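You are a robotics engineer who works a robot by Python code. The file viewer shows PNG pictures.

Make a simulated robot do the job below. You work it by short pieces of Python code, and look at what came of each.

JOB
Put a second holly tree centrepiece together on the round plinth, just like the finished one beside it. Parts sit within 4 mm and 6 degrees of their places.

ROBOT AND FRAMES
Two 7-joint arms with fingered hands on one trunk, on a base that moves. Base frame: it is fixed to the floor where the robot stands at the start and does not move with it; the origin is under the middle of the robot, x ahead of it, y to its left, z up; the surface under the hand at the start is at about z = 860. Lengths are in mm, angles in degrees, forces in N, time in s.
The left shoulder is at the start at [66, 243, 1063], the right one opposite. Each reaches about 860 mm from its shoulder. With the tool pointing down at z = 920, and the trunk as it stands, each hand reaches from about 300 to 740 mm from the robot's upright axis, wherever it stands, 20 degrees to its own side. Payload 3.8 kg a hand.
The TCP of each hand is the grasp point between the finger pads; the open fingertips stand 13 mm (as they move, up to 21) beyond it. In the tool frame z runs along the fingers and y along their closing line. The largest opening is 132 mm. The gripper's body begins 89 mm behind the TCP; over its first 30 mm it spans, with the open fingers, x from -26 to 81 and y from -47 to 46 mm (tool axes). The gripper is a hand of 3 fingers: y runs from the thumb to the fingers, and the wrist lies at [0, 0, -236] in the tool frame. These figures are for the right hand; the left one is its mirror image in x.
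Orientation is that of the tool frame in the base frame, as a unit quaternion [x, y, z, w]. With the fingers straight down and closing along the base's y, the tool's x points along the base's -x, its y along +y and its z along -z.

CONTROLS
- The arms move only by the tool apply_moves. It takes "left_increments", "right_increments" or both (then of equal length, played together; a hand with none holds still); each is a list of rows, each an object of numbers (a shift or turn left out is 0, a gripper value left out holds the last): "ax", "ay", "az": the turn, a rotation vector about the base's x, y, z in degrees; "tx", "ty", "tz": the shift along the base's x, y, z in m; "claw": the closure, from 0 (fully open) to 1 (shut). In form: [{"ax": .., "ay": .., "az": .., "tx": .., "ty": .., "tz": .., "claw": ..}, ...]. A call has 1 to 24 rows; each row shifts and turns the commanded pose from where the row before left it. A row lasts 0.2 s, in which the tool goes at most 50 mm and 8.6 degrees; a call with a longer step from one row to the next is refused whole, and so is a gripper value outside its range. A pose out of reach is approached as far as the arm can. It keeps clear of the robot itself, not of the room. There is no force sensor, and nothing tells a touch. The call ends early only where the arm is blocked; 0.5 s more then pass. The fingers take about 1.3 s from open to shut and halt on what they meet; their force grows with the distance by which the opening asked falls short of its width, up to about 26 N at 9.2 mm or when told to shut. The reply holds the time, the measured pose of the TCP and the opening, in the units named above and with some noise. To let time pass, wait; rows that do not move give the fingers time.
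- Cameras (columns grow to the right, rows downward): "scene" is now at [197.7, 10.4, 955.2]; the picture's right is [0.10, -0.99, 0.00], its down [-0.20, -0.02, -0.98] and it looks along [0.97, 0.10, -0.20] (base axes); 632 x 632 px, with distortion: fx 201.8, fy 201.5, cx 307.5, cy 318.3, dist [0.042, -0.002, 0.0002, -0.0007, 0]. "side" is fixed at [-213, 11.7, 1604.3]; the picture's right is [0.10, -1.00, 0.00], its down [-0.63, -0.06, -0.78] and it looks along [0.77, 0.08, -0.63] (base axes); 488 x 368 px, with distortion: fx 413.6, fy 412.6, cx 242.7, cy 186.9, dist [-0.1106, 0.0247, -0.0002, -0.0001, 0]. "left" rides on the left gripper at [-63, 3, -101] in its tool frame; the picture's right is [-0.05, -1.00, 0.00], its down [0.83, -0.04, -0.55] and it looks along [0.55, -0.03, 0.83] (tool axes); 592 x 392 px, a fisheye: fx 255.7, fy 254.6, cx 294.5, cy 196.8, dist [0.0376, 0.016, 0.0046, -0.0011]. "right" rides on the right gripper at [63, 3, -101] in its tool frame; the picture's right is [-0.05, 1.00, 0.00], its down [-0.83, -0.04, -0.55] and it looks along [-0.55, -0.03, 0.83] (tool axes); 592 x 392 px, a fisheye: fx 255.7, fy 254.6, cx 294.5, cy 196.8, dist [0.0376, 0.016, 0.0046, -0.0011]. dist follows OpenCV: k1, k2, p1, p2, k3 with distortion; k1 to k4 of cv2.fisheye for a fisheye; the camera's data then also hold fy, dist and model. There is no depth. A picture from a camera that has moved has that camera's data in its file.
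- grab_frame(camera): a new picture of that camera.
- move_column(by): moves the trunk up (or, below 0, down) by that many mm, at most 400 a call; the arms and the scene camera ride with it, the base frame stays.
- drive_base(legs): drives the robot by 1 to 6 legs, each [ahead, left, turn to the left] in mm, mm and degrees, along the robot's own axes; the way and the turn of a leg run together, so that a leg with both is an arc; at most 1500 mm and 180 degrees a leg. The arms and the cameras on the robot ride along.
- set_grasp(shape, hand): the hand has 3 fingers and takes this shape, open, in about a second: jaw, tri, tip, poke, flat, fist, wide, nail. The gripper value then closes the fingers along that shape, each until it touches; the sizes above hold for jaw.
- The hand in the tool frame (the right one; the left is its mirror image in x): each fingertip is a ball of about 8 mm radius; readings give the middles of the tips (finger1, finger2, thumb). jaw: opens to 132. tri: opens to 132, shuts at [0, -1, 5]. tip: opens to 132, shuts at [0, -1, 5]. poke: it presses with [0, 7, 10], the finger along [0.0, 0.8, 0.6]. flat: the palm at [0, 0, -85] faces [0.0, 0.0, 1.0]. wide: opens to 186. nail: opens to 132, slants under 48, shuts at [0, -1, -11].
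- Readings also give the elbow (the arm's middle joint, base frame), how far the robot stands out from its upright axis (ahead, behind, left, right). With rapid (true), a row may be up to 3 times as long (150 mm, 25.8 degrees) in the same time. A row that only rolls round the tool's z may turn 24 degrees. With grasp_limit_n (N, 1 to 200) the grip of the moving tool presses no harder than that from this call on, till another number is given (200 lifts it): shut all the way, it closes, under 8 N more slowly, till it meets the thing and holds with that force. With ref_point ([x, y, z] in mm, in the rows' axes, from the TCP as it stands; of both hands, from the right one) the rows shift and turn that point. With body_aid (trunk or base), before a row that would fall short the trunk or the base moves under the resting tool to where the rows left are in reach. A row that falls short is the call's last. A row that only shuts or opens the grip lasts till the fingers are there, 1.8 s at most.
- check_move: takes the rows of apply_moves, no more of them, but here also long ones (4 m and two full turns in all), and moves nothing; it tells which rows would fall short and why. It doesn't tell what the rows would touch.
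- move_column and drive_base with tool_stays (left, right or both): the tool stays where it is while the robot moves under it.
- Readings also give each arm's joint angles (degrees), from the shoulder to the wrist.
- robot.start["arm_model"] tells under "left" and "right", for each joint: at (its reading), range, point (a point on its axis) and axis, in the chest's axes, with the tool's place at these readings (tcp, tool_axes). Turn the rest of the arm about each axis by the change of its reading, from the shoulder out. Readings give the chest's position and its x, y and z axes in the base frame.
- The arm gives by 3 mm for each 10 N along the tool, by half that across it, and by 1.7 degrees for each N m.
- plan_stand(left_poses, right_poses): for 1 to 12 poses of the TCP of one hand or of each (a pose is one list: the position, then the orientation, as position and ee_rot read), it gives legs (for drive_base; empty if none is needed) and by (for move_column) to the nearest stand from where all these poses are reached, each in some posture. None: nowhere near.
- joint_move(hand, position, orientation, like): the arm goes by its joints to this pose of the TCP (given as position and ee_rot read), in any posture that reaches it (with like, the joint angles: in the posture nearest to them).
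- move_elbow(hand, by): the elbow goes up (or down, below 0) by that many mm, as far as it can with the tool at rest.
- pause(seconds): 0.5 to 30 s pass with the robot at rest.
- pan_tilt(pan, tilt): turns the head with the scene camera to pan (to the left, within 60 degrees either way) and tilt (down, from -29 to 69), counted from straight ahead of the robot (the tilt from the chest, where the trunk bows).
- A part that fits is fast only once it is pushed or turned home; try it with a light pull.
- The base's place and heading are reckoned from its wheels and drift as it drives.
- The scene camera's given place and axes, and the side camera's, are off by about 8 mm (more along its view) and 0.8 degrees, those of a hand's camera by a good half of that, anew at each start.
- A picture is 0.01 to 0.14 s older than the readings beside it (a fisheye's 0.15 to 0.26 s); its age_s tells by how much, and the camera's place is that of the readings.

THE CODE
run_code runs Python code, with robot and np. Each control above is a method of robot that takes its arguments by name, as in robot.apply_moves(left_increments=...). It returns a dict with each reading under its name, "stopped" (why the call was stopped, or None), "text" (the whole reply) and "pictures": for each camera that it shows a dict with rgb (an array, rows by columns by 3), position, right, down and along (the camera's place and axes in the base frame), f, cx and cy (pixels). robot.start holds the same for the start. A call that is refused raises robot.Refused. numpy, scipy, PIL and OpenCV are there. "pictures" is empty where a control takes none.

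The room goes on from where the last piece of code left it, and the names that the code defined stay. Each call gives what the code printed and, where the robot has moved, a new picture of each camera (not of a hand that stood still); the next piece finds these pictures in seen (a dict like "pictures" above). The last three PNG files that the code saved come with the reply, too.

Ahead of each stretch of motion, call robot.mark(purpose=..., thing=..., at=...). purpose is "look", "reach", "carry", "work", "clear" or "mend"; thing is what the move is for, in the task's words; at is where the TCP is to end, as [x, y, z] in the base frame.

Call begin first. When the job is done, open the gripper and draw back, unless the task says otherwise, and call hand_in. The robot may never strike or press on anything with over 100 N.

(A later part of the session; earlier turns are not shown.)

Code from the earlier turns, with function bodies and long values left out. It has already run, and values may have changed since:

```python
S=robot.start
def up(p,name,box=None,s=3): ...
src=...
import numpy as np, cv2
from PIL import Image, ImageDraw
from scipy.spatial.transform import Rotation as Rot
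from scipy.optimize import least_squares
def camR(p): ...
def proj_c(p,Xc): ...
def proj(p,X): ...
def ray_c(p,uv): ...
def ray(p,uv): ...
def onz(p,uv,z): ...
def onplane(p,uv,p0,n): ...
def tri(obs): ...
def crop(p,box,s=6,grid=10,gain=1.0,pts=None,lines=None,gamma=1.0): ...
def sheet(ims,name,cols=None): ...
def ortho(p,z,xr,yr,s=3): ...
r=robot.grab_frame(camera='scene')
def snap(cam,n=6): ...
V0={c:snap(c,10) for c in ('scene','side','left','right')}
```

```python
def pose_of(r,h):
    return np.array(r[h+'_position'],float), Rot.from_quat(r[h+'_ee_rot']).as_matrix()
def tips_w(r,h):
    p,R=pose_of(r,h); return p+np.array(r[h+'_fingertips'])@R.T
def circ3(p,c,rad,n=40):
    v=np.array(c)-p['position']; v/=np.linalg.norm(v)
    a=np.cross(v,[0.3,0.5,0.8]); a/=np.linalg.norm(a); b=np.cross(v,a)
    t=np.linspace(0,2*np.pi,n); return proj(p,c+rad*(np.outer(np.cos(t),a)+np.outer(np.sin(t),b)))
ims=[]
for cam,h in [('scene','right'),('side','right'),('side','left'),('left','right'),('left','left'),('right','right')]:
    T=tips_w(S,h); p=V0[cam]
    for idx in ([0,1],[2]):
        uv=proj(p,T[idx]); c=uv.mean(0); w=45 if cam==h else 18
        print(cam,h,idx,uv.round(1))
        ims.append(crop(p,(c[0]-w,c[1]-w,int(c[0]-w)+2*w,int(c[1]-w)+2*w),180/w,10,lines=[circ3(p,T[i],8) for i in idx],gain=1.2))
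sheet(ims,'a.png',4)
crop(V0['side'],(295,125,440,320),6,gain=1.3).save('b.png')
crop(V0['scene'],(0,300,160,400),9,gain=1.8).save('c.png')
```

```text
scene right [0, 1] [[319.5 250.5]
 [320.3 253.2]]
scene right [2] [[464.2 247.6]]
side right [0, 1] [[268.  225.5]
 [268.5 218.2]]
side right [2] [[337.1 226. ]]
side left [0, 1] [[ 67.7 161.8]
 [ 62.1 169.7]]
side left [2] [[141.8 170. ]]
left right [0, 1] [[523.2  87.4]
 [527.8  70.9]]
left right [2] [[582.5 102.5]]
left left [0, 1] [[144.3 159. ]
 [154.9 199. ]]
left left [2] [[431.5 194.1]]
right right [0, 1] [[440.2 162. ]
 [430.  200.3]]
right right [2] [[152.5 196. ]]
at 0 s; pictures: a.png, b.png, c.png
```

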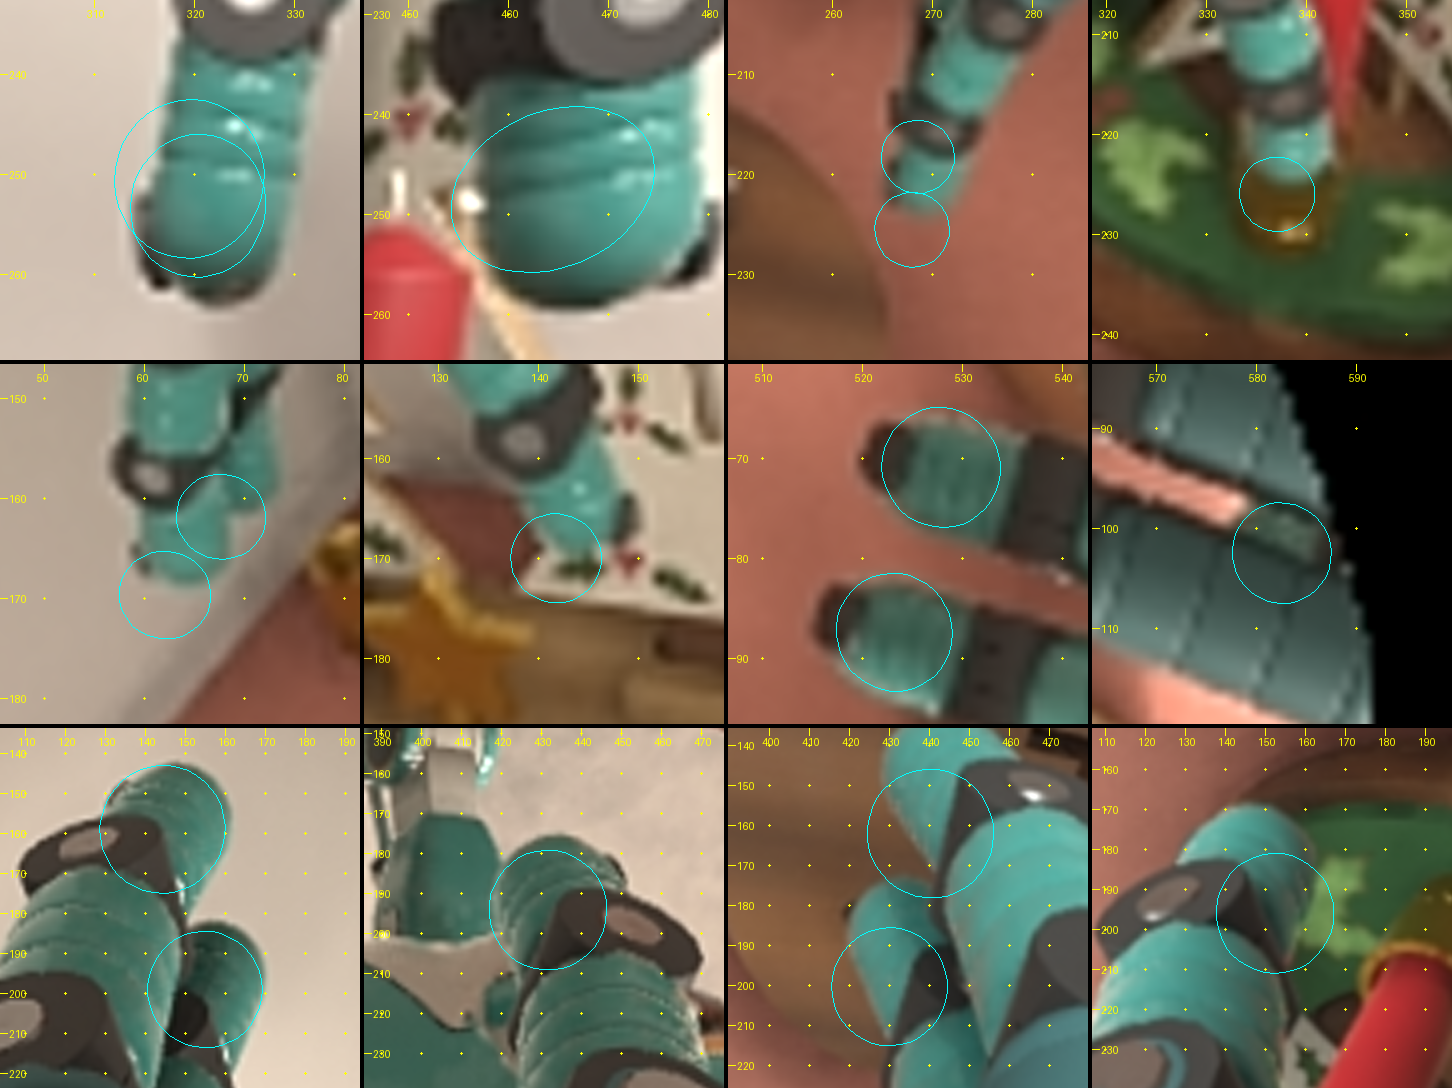

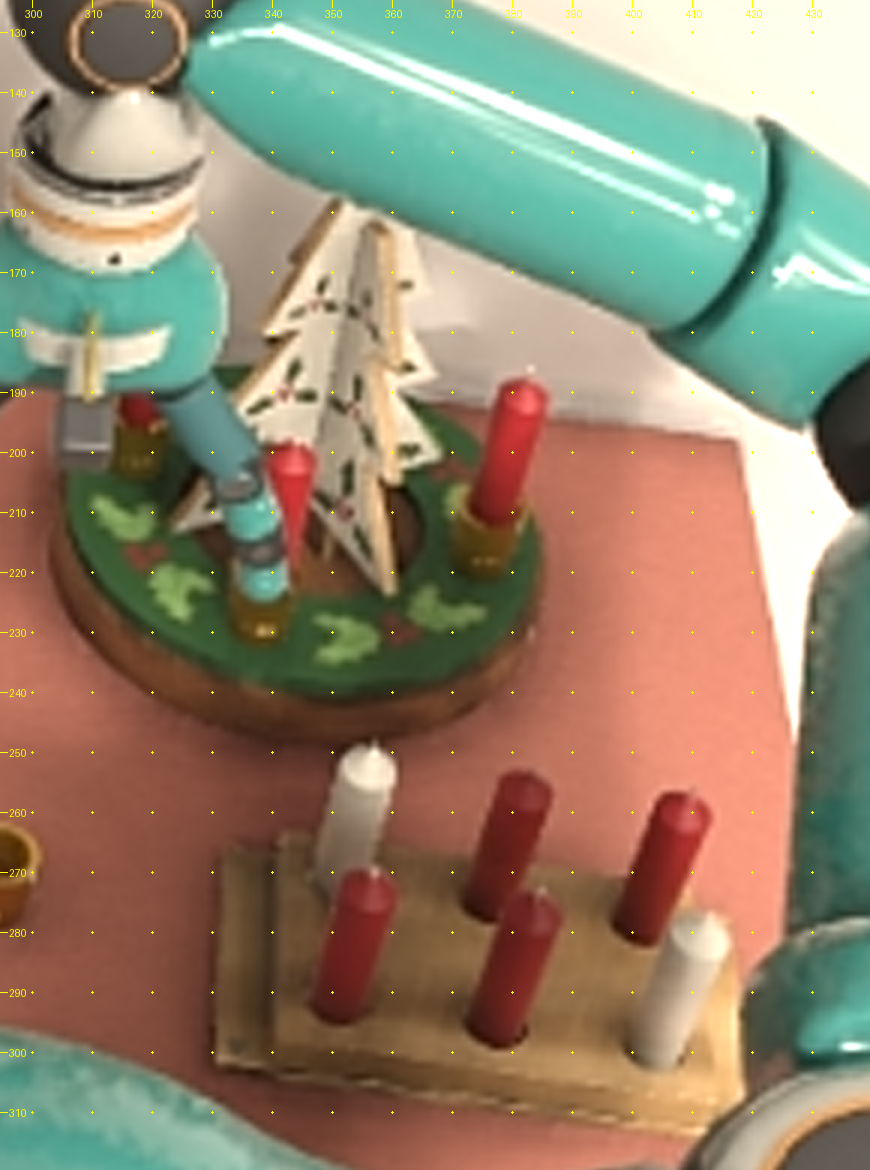

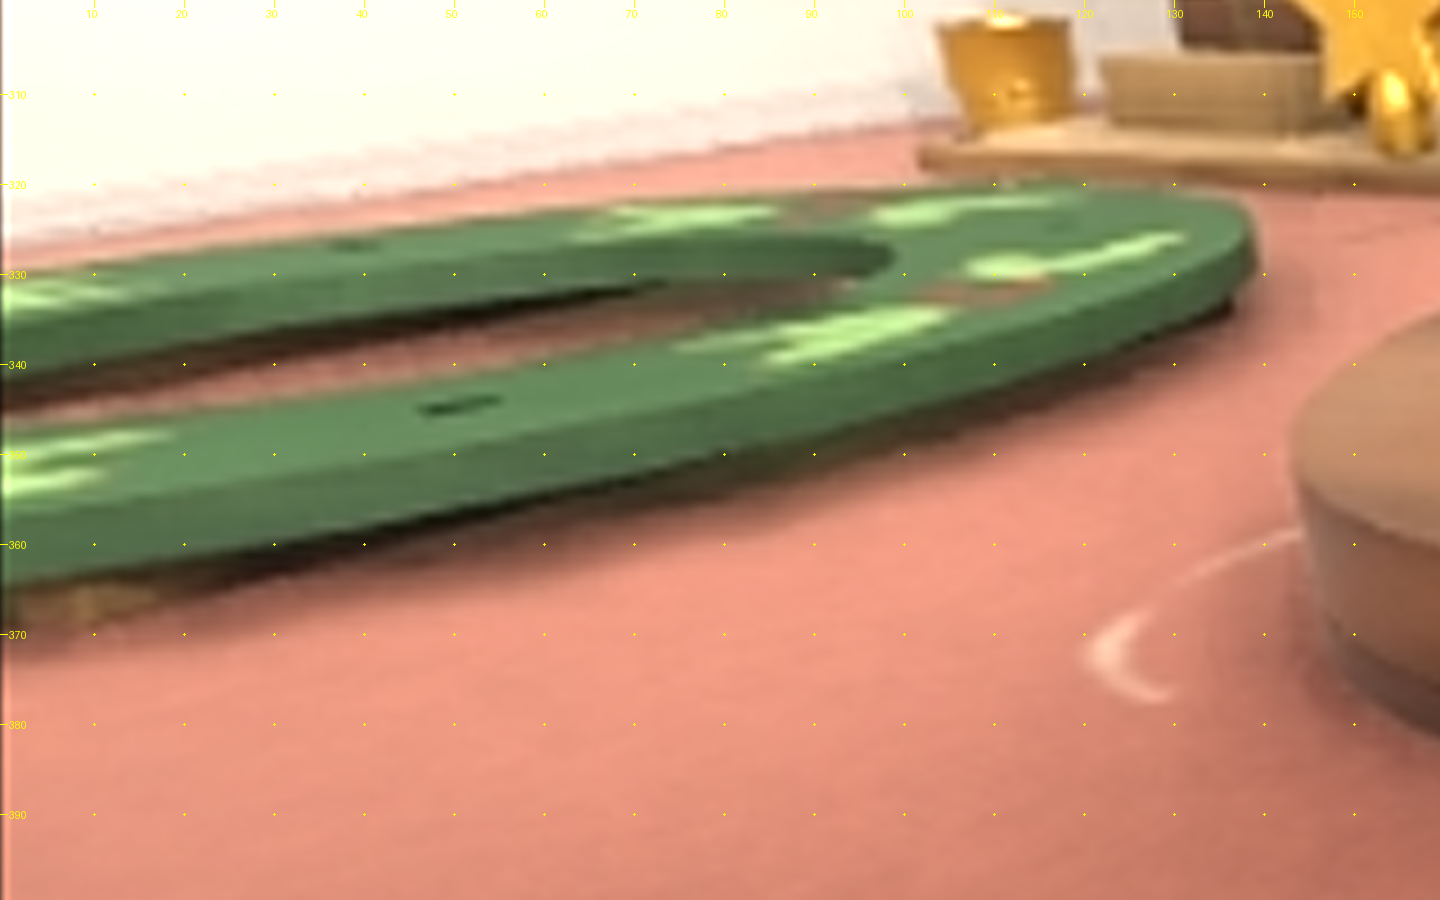

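```python
src2=r'''
VIEWS={}   # name -> dict(cam,p,obs{pt:(u,v,sig)},known[(X,u,v,sig)])
MOUNT={c:np.zeros(6) for c in ('scene','side','left','right')}
VERR={}
PTS={}
PRI={'scene':(6,0.6),'side':(6,0.6),'left':(4,0.5),'right':(4,0.5)}
def corr(p,m,e=None):
    R=camR(p); q=dict(p)
    pos=np.array(p['position'])+R@m[:3]; R2=R@Rot.from_rotvec(np.radians(m[3:])).as_matrix()
    if e is not None:
        pos=pos+e[:3]; R2=Rot.from_rotvec(np.radians(e[3:])).as_matrix()@R2
    q['position']=pos; q['right'],q['down'],q['along']=R2.T
    return q
def C(name):
    v=VIEWS[name]; return corr(v['p'],MOUNT[v['cam']],VERR.get(name))
def addview(name,cam,p,obs=None,known=None,sig=None):
    VIEWS[name]=dict(cam=cam,p=p,obs=obs or {},known=known or [],sig=sig or ((0.01,0.001) if cam=='side' else (0.35,0.1)))
def BA(extra=None,verbose=True):
    cams=list(MOUNT); vs=list(VIEWS)
    cnt={}
    for n in vs:
        for k in VIEWS[n]['obs']: cnt.setdefault(k,[]).append(n)
    names=[k for k in cnt if len(cnt[k])>=2]
    for k in names:
        if k not in PTS: PTS[k]=tri([(C(n),VIEWS[n]['obs'][k][:2]) for n in cnt[k]])[0]
    x0=np.concatenate([MOUNT[c] for c in cams]+[VERR.get(n,np.zeros(6)) for n in vs]+[PTS[k] for k in names])
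    def unpack(x):
        M={c:x[6*i:6*i+6] for i,c in enumerate(cams)}; o=6*len(cams)
        E={n:x[o+6*i:o+6*i+6] for i,n in enumerate(vs)}; o+=6*len(vs)
        Q={k:x[o+3*i:o+3*i+3] for i,k in enumerate(names)}
        return M,E,Q
    pre={}
    for n in vs:
        v=VIEWS[n]; ks=[k for k in v['obs'] if k in names]
        uv=np.array([v['obs'][k][:2] for k in ks]+[a[1:3] for a in v['known']],float).reshape(-1,2)
        sg=np.array([(v['obs'][k][2] if len(v['obs'][k])>2 else 0.4) for k in ks]+[a[3] for a in v['known']],float)
        pre[n]=(ks,uv,sg,camR(v['p']),np.array(v['p']['position'],float))
    def vres(n,M,E,Q):
        v=VIEWS[n]; ks,uv,sg,R,pos=pre[n]; m=M[v['cam']]; e=E[n]
        if not len(sg): return np.zeros((0,2))
        R2=cv2.Rodrigues(np.radians(e[3:]))[0]@R@cv2.Rodrigues(np.radians(m[3:]))[0]
        X=np.array([Q[k] for k in ks]+[a[0] for a in v['known']])
        return proj_c(v['p'],(X-(pos+R@m[:3]+e[:3]))@R2)-uv
    def f(x):
        M,E,Q=unpack(x); r=[]
        for c in cams: r+=[M[c][:3]/PRI[c][0],M[c][3:]/PRI[c][1]]
        for n in vs:
            s=VIEWS[n]['sig']; r+=[E[n][:3]/s[0],E[n][3:]/s[1]]
            r.append((vres(n,M,E,Q)/pre[n][2][:,None]).ravel())
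        if extra: r.append(np.array(extra(Q),float).ravel())
        return np.concatenate(r)
    sol=least_squares(f,x0,loss='soft_l1',f_scale=2.0,max_nfev=25)
    M,E,Q=unpack(sol.x)
    MOUNT.update({k:v.copy() for k,v in M.items()}); VERR.update({k:v.copy() for k,v in E.items()}); PTS.update({k:v.copy() for k,v in Q.items()})
    sd=np.sqrt(np.diag(np.linalg.pinv(sol.jac.T@sol.jac))); Ms,Es,Qs=unpack(sd)
    for c in cams: print(c,M[c].round(2),'+-',Ms[c].round(2))
    if verbose:
        for k in names:
            if verbose is True or any(k.startswith(a) for a in verbose): print(k,Q[k].round(1),'+-',Qs[k].round(1))
    for n in vs:
        rr=vres(n,M,E,Q); ks,uv,sg,_,_=pre[n]
        if len(sg):
            lab=ks+['K%d'%i for i in range(len(VIEWS[n]['known']))]
            print(n,'rms %.2f'%np.sqrt((rr**2).mean()),E[n].round(2).tolist(),[(l,a.round(1).tolist()) for l,a,s in zip(lab,rr,sg) if np.abs(a).max()>2.2*s])
'''
open('ba.py','w').write(src2); exec(src2)
np.set_printoptions(suppress=True,linewidth=200)
TR=tips_w(S,'right'); TL=tips_w(S,'left')
addview('scene0','scene',V0['scene'],dict(pNL=(175.3,327.7),pNR=(257.3,333.3),pFL=(231.7,312.2),pFR=(291.0,315.0),cross=(242.2,331.5),cup1=(389.7,354.2),cup2=(315.7,307.5),cup3=(279.1,305.5),cup4=(111,302.1),
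  hNR=(50.5,344.6,0.7),hFL=(38.5,326.7,0.8),hFR=(116.5,324.5,1),
  A_bl=(168.8,299.2,0.8),A_br=(218.3,300.4,0.6),A_berR=(203.4,293.1),A_berL=(180.3,292.6),B_berL=(125.8,292.0),star=(151.8,288.2,0.8),
  fc1=(449.0,251.0,0.7),fc2=(500.5,252.3,0.7),fc3=(389.8,257.8,0.7),w1=(567.0,284.0,1.0),brd=(202,319.5,1.0)),
  [(TR[0],322.0,253.3,1),(TR[1],322.3,256,1),(TR[2],467.3,250.6,1)])
addview('side0','side',V0['side'],dict(pNL=(192.9,243.5),pNR=(237.3,252.5),pFL=(207.7,212.9),pFR=(249.1,220.6),cross=(222.2,236.1),cup1=(294.4,267.2),cup2=(264.6,188.6),cup3=(233.2,180.3),cup4=(81.5,165.4),
  hFL=(89.4,219.1),hFR=(131.1,214.9),hNR=(128.7,245.3),hNL=(83.9,249.8),A_br=(182.5,178.8,0.7),A_berR=(169.7,173.0),A_berL=(148.8,170.2),B_berL=(99.5,164.0),star=(129.3,171.7,0.8),
  fc1=(343.5,199.6,0.8),fc2=(382.3,188.5,0.8),w1=(356.5,250.5,1.0),brd=(176,198.3,1.0)),
  [(TR[0],269.2,220.3,0.7),(TR[2],338.2,221.0,0.7),(TL[1],64.2,164.5,0.7),(TL[2],144,165.3,0.7)])
addview('right0','right',V0['right'],dict(pNR=(467.4,78.1),pNL=(545.6,108.9),cross=(481.4,141.4),cup1=(302.9,39.9),cup2=(374.9,277.4),hFR=(584.1,180.1),A_berR=(535.3,270.3),A_berL=(556.8,266.0),B_berL=(np.nan,0),
  fc3=(253.0,344.5,0.8),w1=(94.0,87.5,1.0),star=(584.5,256,1.0)),
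  [(TR[0],444,147,1),(TR[1],434,188,1),(TR[2],147,184.5,1)])
del VIEWS['right0']['obs']['B_berL']
addview('left0','left',V0['left'],dict(pNL=(389.9,57.9),pNR=(449.1,82.3),pFR=(472.6,19.1),cross=(427.9,36.7),cup1=(500.2,108.8),hNL=(209.1,64.6),hNR=(278.2,47.3)),
  [(TL[0],145.3,158.8,1),(TL[1],155.3,196.5,1),(TL[2],431.8,191,1),(TR[0],522.8,87.8,1),(TR[1],527.3,71.7,1)])
def ex0(Q):
    z=[Q[k][2] for k in ('pNL','pNR','pFL','pFR')]; r=list((z-np.mean(z))/0.2)
    z=[Q[k][2] for k in ('cup1','cup2','cup3','cup4')]; r+=list((z-np.mean(z))/0.3)
    z=[Q[k][2] for k in ('hNL','hNR','hFL','hFR')]; r+=list((z-np.mean(z))/0.3)
    return r
BA(ex0)
```

```text
scene [-3.86 -3.89  1.15 -0.11  0.19  0.24] +- [0.91 0.88 0.79 0.18 0.18 0.15]
side [-3.77 -0.26 -2.75 -0.7   0.06 -0.04] +- [3.2  3.12 1.66 0.2  0.19 0.12]
left [-1.48  0.38 -0.3  -0.24  0.41 -0.15] +- [0.77 0.79 0.7  0.24 0.19 0.15]
right [-0.34  5.93  4.72 -0.11  0.21  0.38] +- [0.62 0.68 0.6  0.24 0.18 0.17]
pNL [417.6 192.1 898.9] +- [0.8 0.6 0.6]
pNR [400.   87.6 899. ] +- [0.6 0.5 0.6]
pFL [522.  174.4 899. ] +- [1.7 0.9 0.6]
pFR [504.2  69.9 899. ] +- [0.9 0.6 0.6]
cross [461.1 131.1 883.2] +- [0.8 0.5 0.7]
cup1 [377.2 -41.9 889.5] +- [0.5 0.4 0.7]
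cup2 [641.1  39.4 889.6] +- [1.8 0.7 0.8]
cup3 [668.5 128.2 889.6] +- [2.5 1.1 0.8]
cup4 [693.7 580.9 889.6] +- [3.  2.6 0.8]
hNR [415.7 349.8 875.1] +- [1.2 0.7 1. ]
hFL [491.8 479.2 875.2] +- [1.9 1.7 1.1]
hFR [517.6 375.8 875.2] +- [1.5 1.4 1.1]
A_br [644.4 264.2 903.4] +- [3.9 2.2 1.8]
A_berR [646.2 298.8 919.9] +- [1.9 1.5 1.1]
A_berL [651.6 358.5 919.9] +- [2.  1.7 1.1]
B_berL [668.3 508.5 918.5] +- [2.8 2.4 1.4]
star [627.1 404.2 931. ] +- [2.8 2.7 1.7]
fc1 [ 501.1 -144.3  989.2] +- [2.5 1.5 1. ]
fc2 [ 549.4 -239.7  990. ] +- [2.7 1.9 1.2]
fc3 [599.7 -98.2 990.1] +- [3.3 1.1 1.2]
w1 [ 384.1 -168.7  950.3] +- [0.7 1.  0.9]
brd [599.9 277.9 868.4] +- [5.4 3.3 2.9]
hNL [389.7 452.9 875.1] +- [1.4 1.  1.1]
scene0 rms 0.24 [0.01, 0.01, 0.01, 0.0, 0.0, -0.01] []
side0 rms 0.17 [-0.0, 0.0, 0.0, -0.0, 0.0, -0.0] []
right0 rms 0.15 [0.05, -0.01, -0.01, 0.01, -0.01, -0.01] []
left0 rms 0.62 [-0.0, 0.01, 0.0, -0.01, 0.01, 0.01] []
at 0 s; pictures: none, as the robot has not moved
```

```python
def rect(p,o,ex,ey,xr,yr,s=5,gain=1.2,g=10):
    # plane view: X = o + a*ex + b*ey ; a to the right, b up
    a=np.arange(xr[0],xr[1],1/s); b=np.arange(yr[1],yr[0],-1/s); A,B=np.meshgrid(a,b)
    X=np.array(o)+A.reshape(-1,1)*np.array(ex)+B.reshape(-1,1)*np.array(ey)
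    uv=proj(p,X).astype(np.float32).reshape(A.shape+(2,))
    im=cv2.remap(np.ascontiguousarray(p['rgb']).astype(np.float32),uv[...,0],uv[...,1],cv2.INTER_CUBIC)
    I=Image.fromarray(np.clip(im*gain,0,255).astype(np.uint8)); D=ImageDraw.Draw(I)
    for x in range(int(np.ceil(xr[0]/g)*g),int(xr[1])+1,g):
        D.text(((x-xr[0])*s-6,2),str(x),fill=(0,0,255))
        for y in range(int(np.ceil(yr[0]/g)*g),int(yr[1])+1,g):
            u,v=(x-xr[0])*s,(yr[1]-y)*s; D.line([(u-1,v),(u+1,v)],fill=(0,0,255)); D.line([(u,v-1),(u,v+1)],fill=(0,0,255))
    for y in range(int(np.ceil(yr[0]/g)*g),int(yr[1])+1,g): D.text((2,(yr[1]-y)*s-5),str(y),fill=(0,0,255))
    return I
Z=np.array([0,0,1.])
def dirv(a): return np.array([np.cos(np.radians(a)),np.sin(np.radians(a)),0])
pc=np.mean([PTS[k] for k in ('pNL','pNR','pFL','pFR')],0); wc=np.mean([PTS[k] for k in ('hNL','hNR','hFL','hFR')],0)
print(pc,wc)
sheet([rect(C('left0'),wc,dirv(14.3-90),dirv(14.3),(-110,110),(-110,110),3.4),rect(C('side0'),wc,dirv(14.3-90),dirv(14.3),(-110,110),(-110,110),3.4)],'a.png')
o=np.r_[pc[:2],883.2]
sheet([rect(C('left0'),o,dirv(-9.6-90),dirv(-9.6),(-110,110),(-110,110),3.4),rect(C('right0'),o,dirv(-9.6-90),dirv(-9.6),(-110,110),(-110,110),3.4)],'b.png')
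d=PTS['A_berR']-PTS['B_berL']; ang=np.degrees(np.arctan2(d[1],d[0])); print(ang)
oA=(PTS['A_berR']+PTS['A_berL'])/2; oA[2]=860
rect(C('scene0'),oA,dirv(ang),Z,(-260,90),(0,230),4.2).save('c.png')
```

```text
[460.94631728 131.00558495 898.9939974 ] [453.6988195  414.40304694 875.1574376 ]
-96.0141031617295
at 0 s; pictures: a.png, b.png, c.png
```

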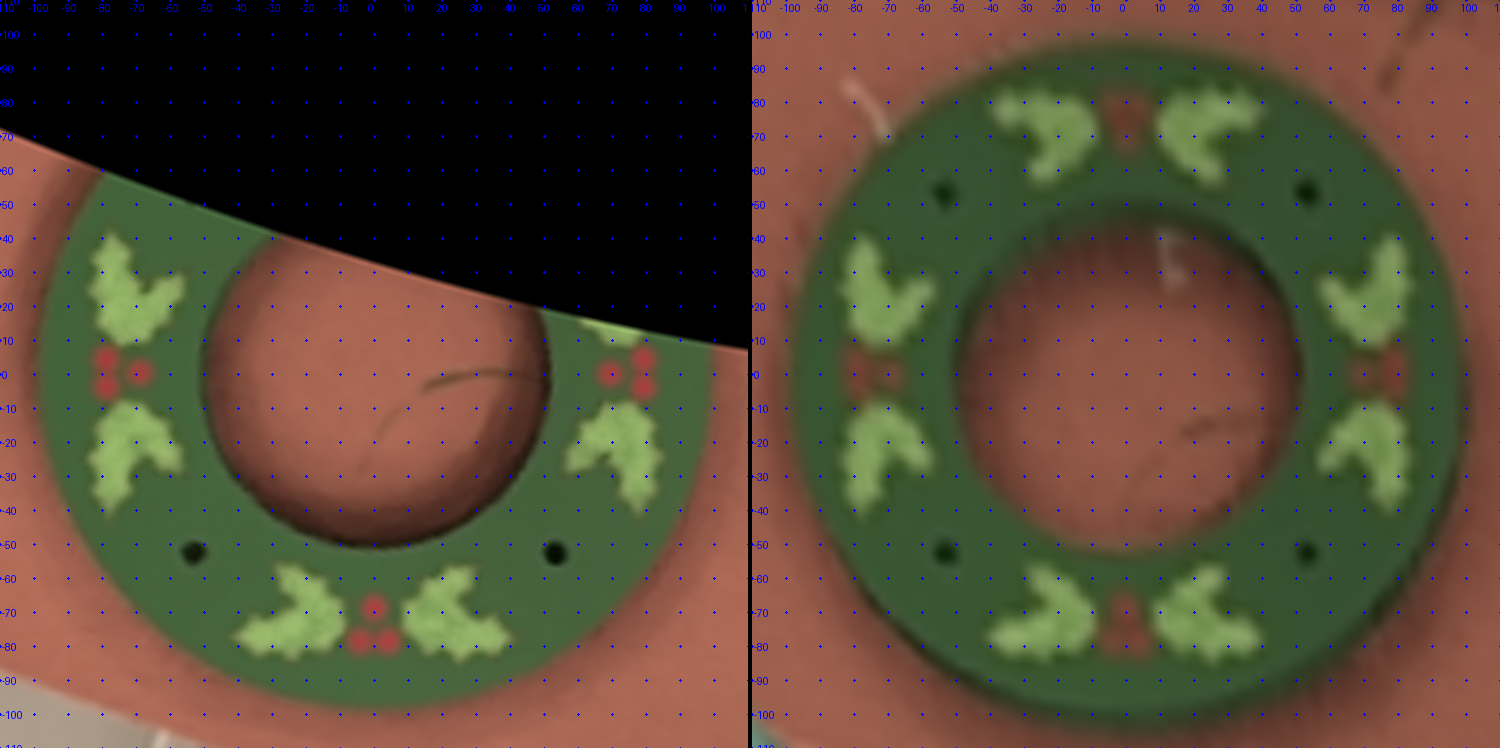

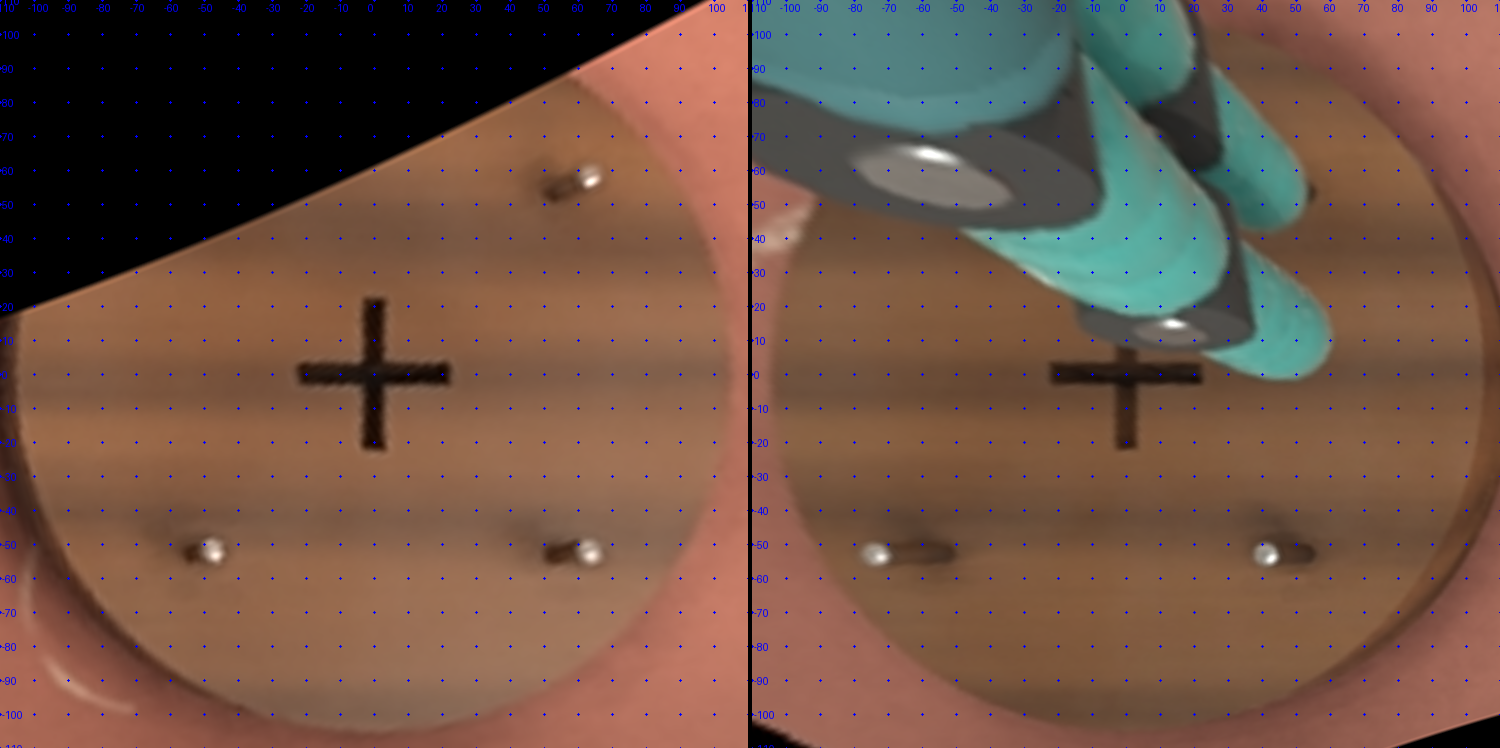

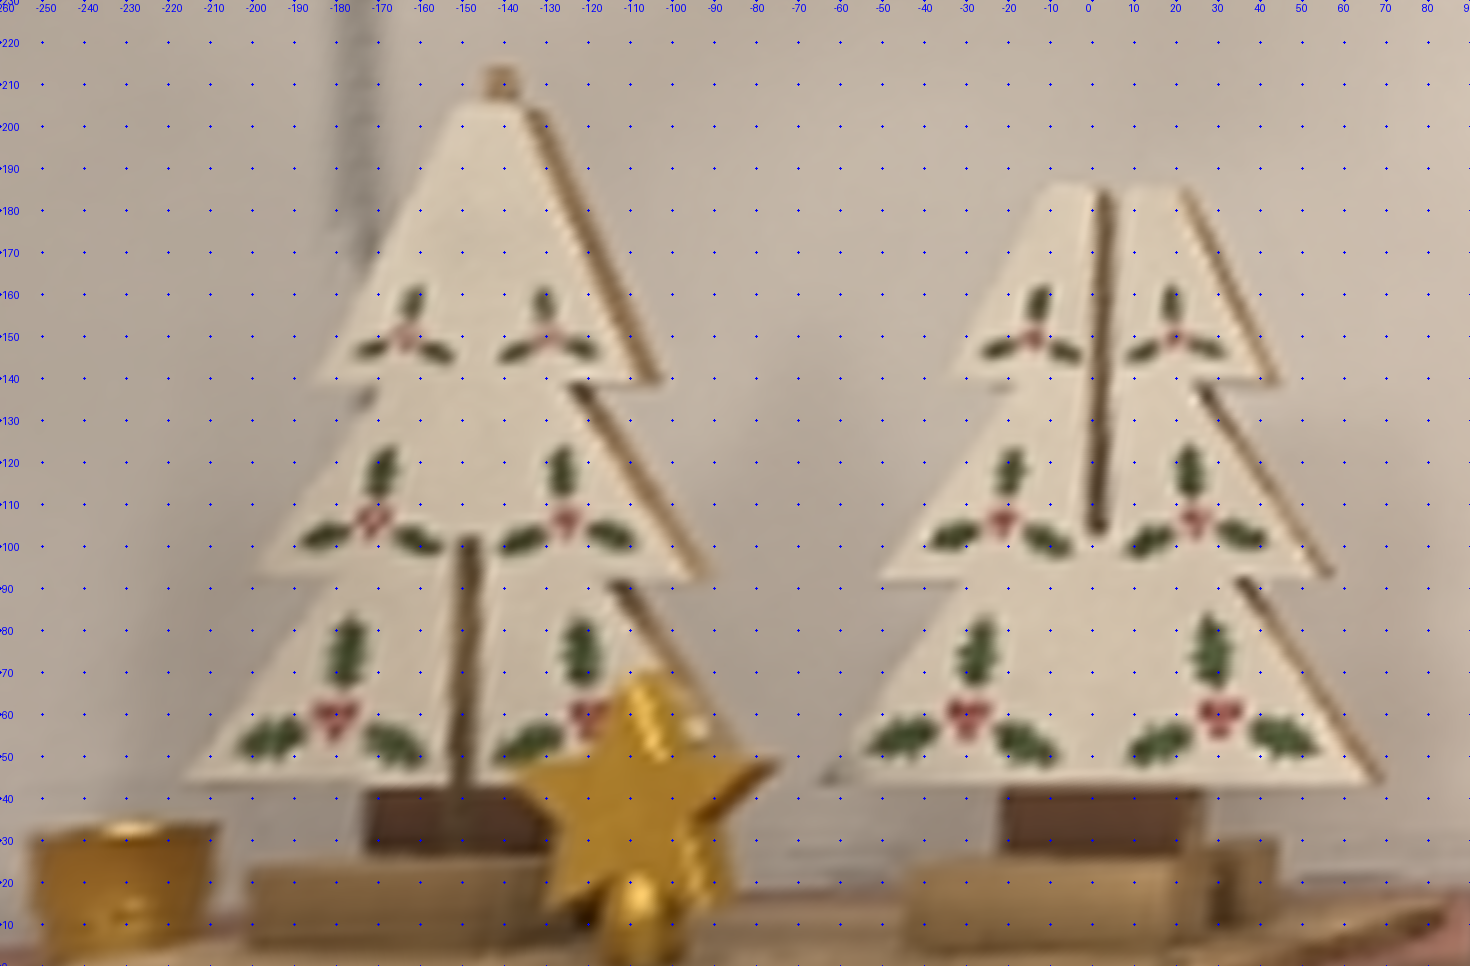

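```python
ortho(C('side0'),860,(200,850),(-450,750),1.25).save('a.png')
def Rdown(yaw):
    # tool straight down; yaw=0 is [0,1,0,0] (fingers at +y, thumb at -y)
    return Rot.from_euler('z',yaw,degrees=True).as_matrix()@np.diag([-1.,1,-1])
def Q4(R): return Rot.from_matrix(R).as_quat().round(5).tolist()
def PS(p,R): return [float(a) for a in p]+Q4(R)
for name,L in dict(cup4=[PS([694,581,885],Rdown(0))],B=[PS([668,478,1040],Rdown(-96))],B2=[PS([668,478,1040],Rdown(84))],A=[PS([652,328,1030],Rdown(-96))],star=[PS([627,404,915],Rdown(-96))],
    top=[PS([461,131,1150],Rdown(-10))],
    all=[PS([694,581,885],Rdown(0)),PS([668,478,1070],Rdown(-96)),PS([461,131,1150],Rdown(-10)),PS([461,131,890],Rdown(-10))]).items():
    try:
        r=robot.plan_stand(left_poses=L); print(name,r['text'])
    except Exception as e: print(name,e)
print([a for a in dir(robot) if not a.startswith('_')])
```

```text
cup4 legs: [[150.0, 225.0, 0.0]]
by: 0.0
B legs: [[150.0, 225.0, 0.0]]
by: 0.0
B2 legs: [[150.0, 225.0, 0.0]]
by: 0.0
A legs: [[150.0, 150.0, 0.0]]
by: 0.0
star legs: [[75.0, 150.0, 0.0]]
by: 0.0
top legs: [[0.0, 0.0, -15.0]]
by: 0.0
all legs: [[150.0, 150.0, 0.0], [0.0, 0.0, -15.0]]
by: 0.0
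['Refused', 'start']
at 0 s; pictures: scene, side, a.png
```

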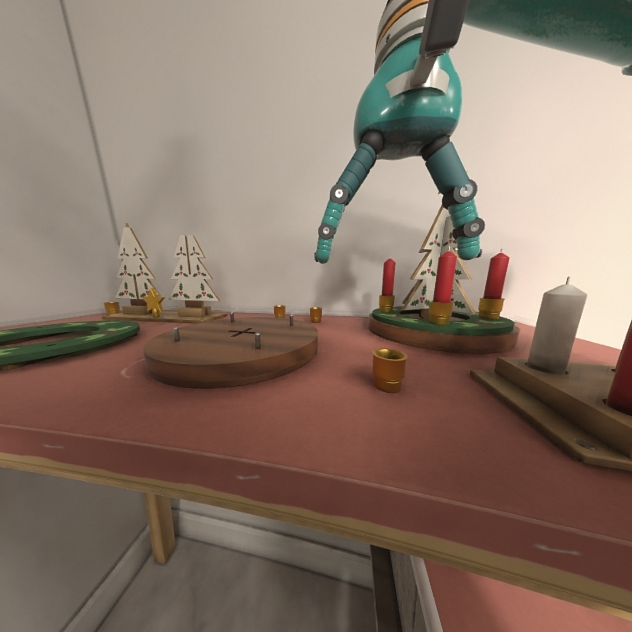

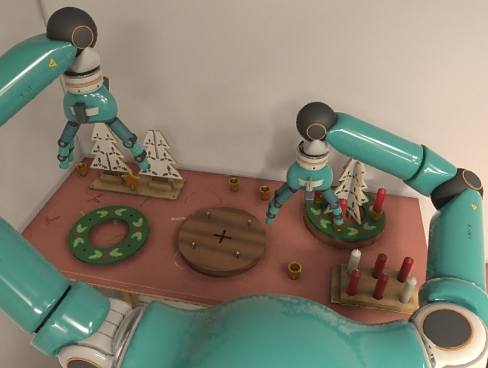

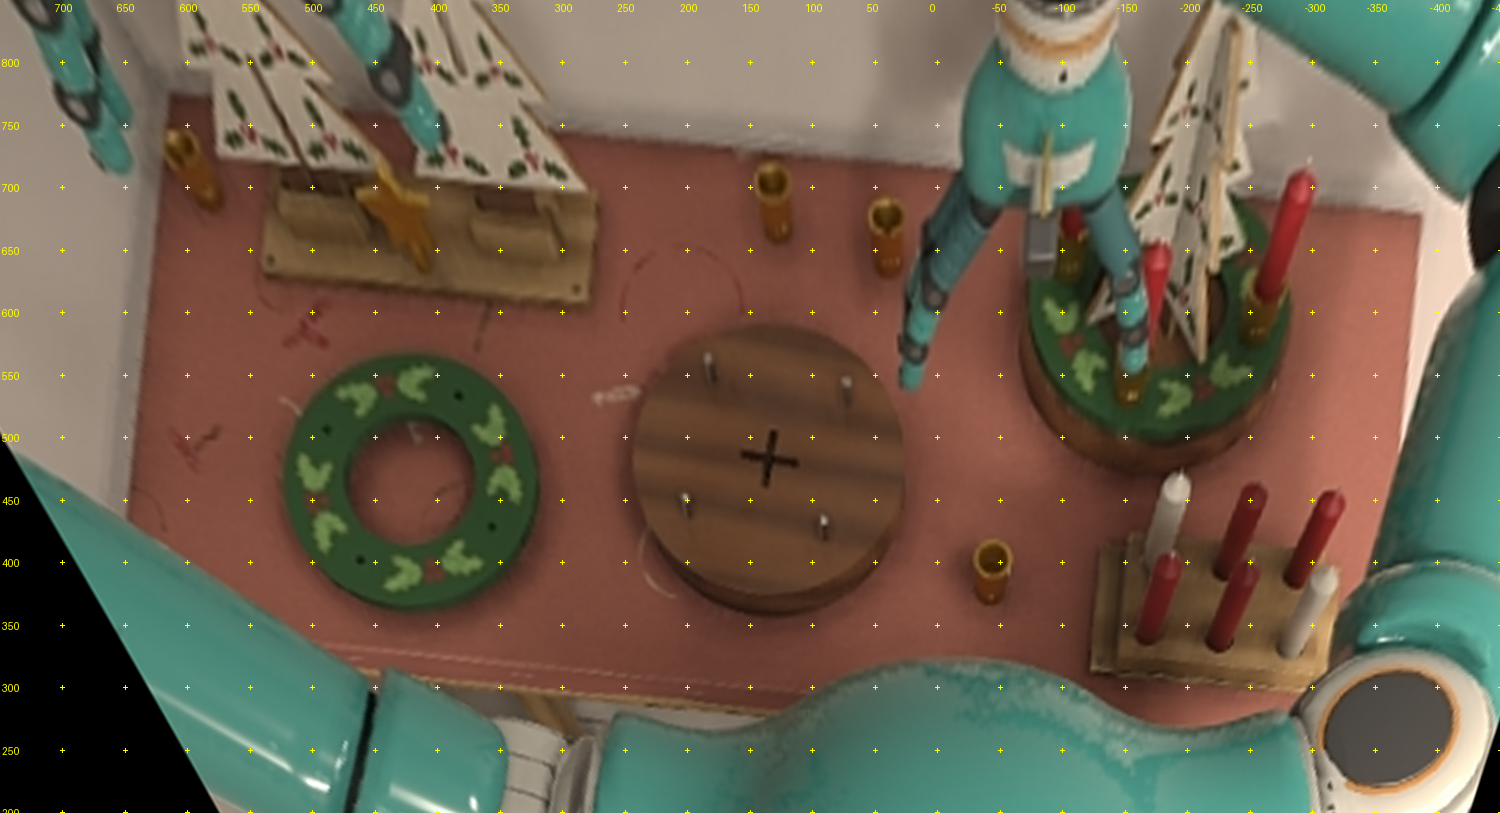

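```python
L0=C('left0'); SC=C('scene0'); SD=C('side0')
print('floor line left wall',onz(L0,[(222,105),(222,180),(222,250),(224,320)],0).round())
print('baseboard top',onz(L0,[(212,105),(212,180),(213,250)],90).round())
print('table left edge',onz(L0,[(103,5),(105,50),(107,92)],860).round())
print('table front edge',onz(L0,[(110,93),(220,99),(320,112),(450,140),(550,173)],860).round())
for z in (1000,1100,1200,1400): print(z,onz(SC,[(113,238),(103,190),(88,120),(62,5)],z).round()[:, :2].tolist())
print(ray(SC,[(113,238),(88,120),(62,5)]), ray(SD,[(62,130),(55,105),(30,25)]))
crop(V0['side'],(0,0,200,260),4,20,gain=1.3).save('a.png')
crop(V0['scene'],(0,400,632,632),2.4,20,gain=1.6).save('b.png')
crop(V0['left'],(0,0,592,392),2.4,20,gain=1.1).save('c.png')
```

```text
floor line left wall [[  112.   673.     0.]
 [ -333.   704.     0.]
 [ -923.   771.     0.]
 [-1988.   902.     0.]]
baseboard top [[ 134.  698.   90.]
 [-282.  735.   90.]
 [-835.  804.   90.]]
table left edge [[507. 643. 860.]
 [430. 649. 860.]
 [356. 659. 860.]]
table front edge [[ 353.  653.  860.]
 [ 332.  442.  860.]
 [ 316.  279.  860.]
 [ 294.   26.  860.]
 [ 256. -324.  860.]]
1000 [[430.0, 259.0], [305.0, 127.0], [262.0, 81.0], [240.0, 57.0]]
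1100 [[989.0, 852.0], [563.0, 399.0], [415.0, 241.0], [339.0, 160.0]]
1200 [[1548.0, 1446.0], [821.0, 672.0], [568.0, 402.0], [438.0, 264.0]]
1400 [[2666.0, 2632.0], [1336.0, 1217.0], [874.0, 723.0], [637.0, 470.0]]
[[0.68070593 0.72237009 0.12174108]
 [0.62846757 0.66038345 0.41100147]
 [0.56758774 0.59153558 0.57265156]] [[ 0.73436237  0.47885508 -0.48105065]
 [ 0.75677707  0.49190563 -0.43048498]
 [ 0.806129    0.52747288 -0.26819469]]
at 0 s; pictures: a.png, b.png, c.png
```

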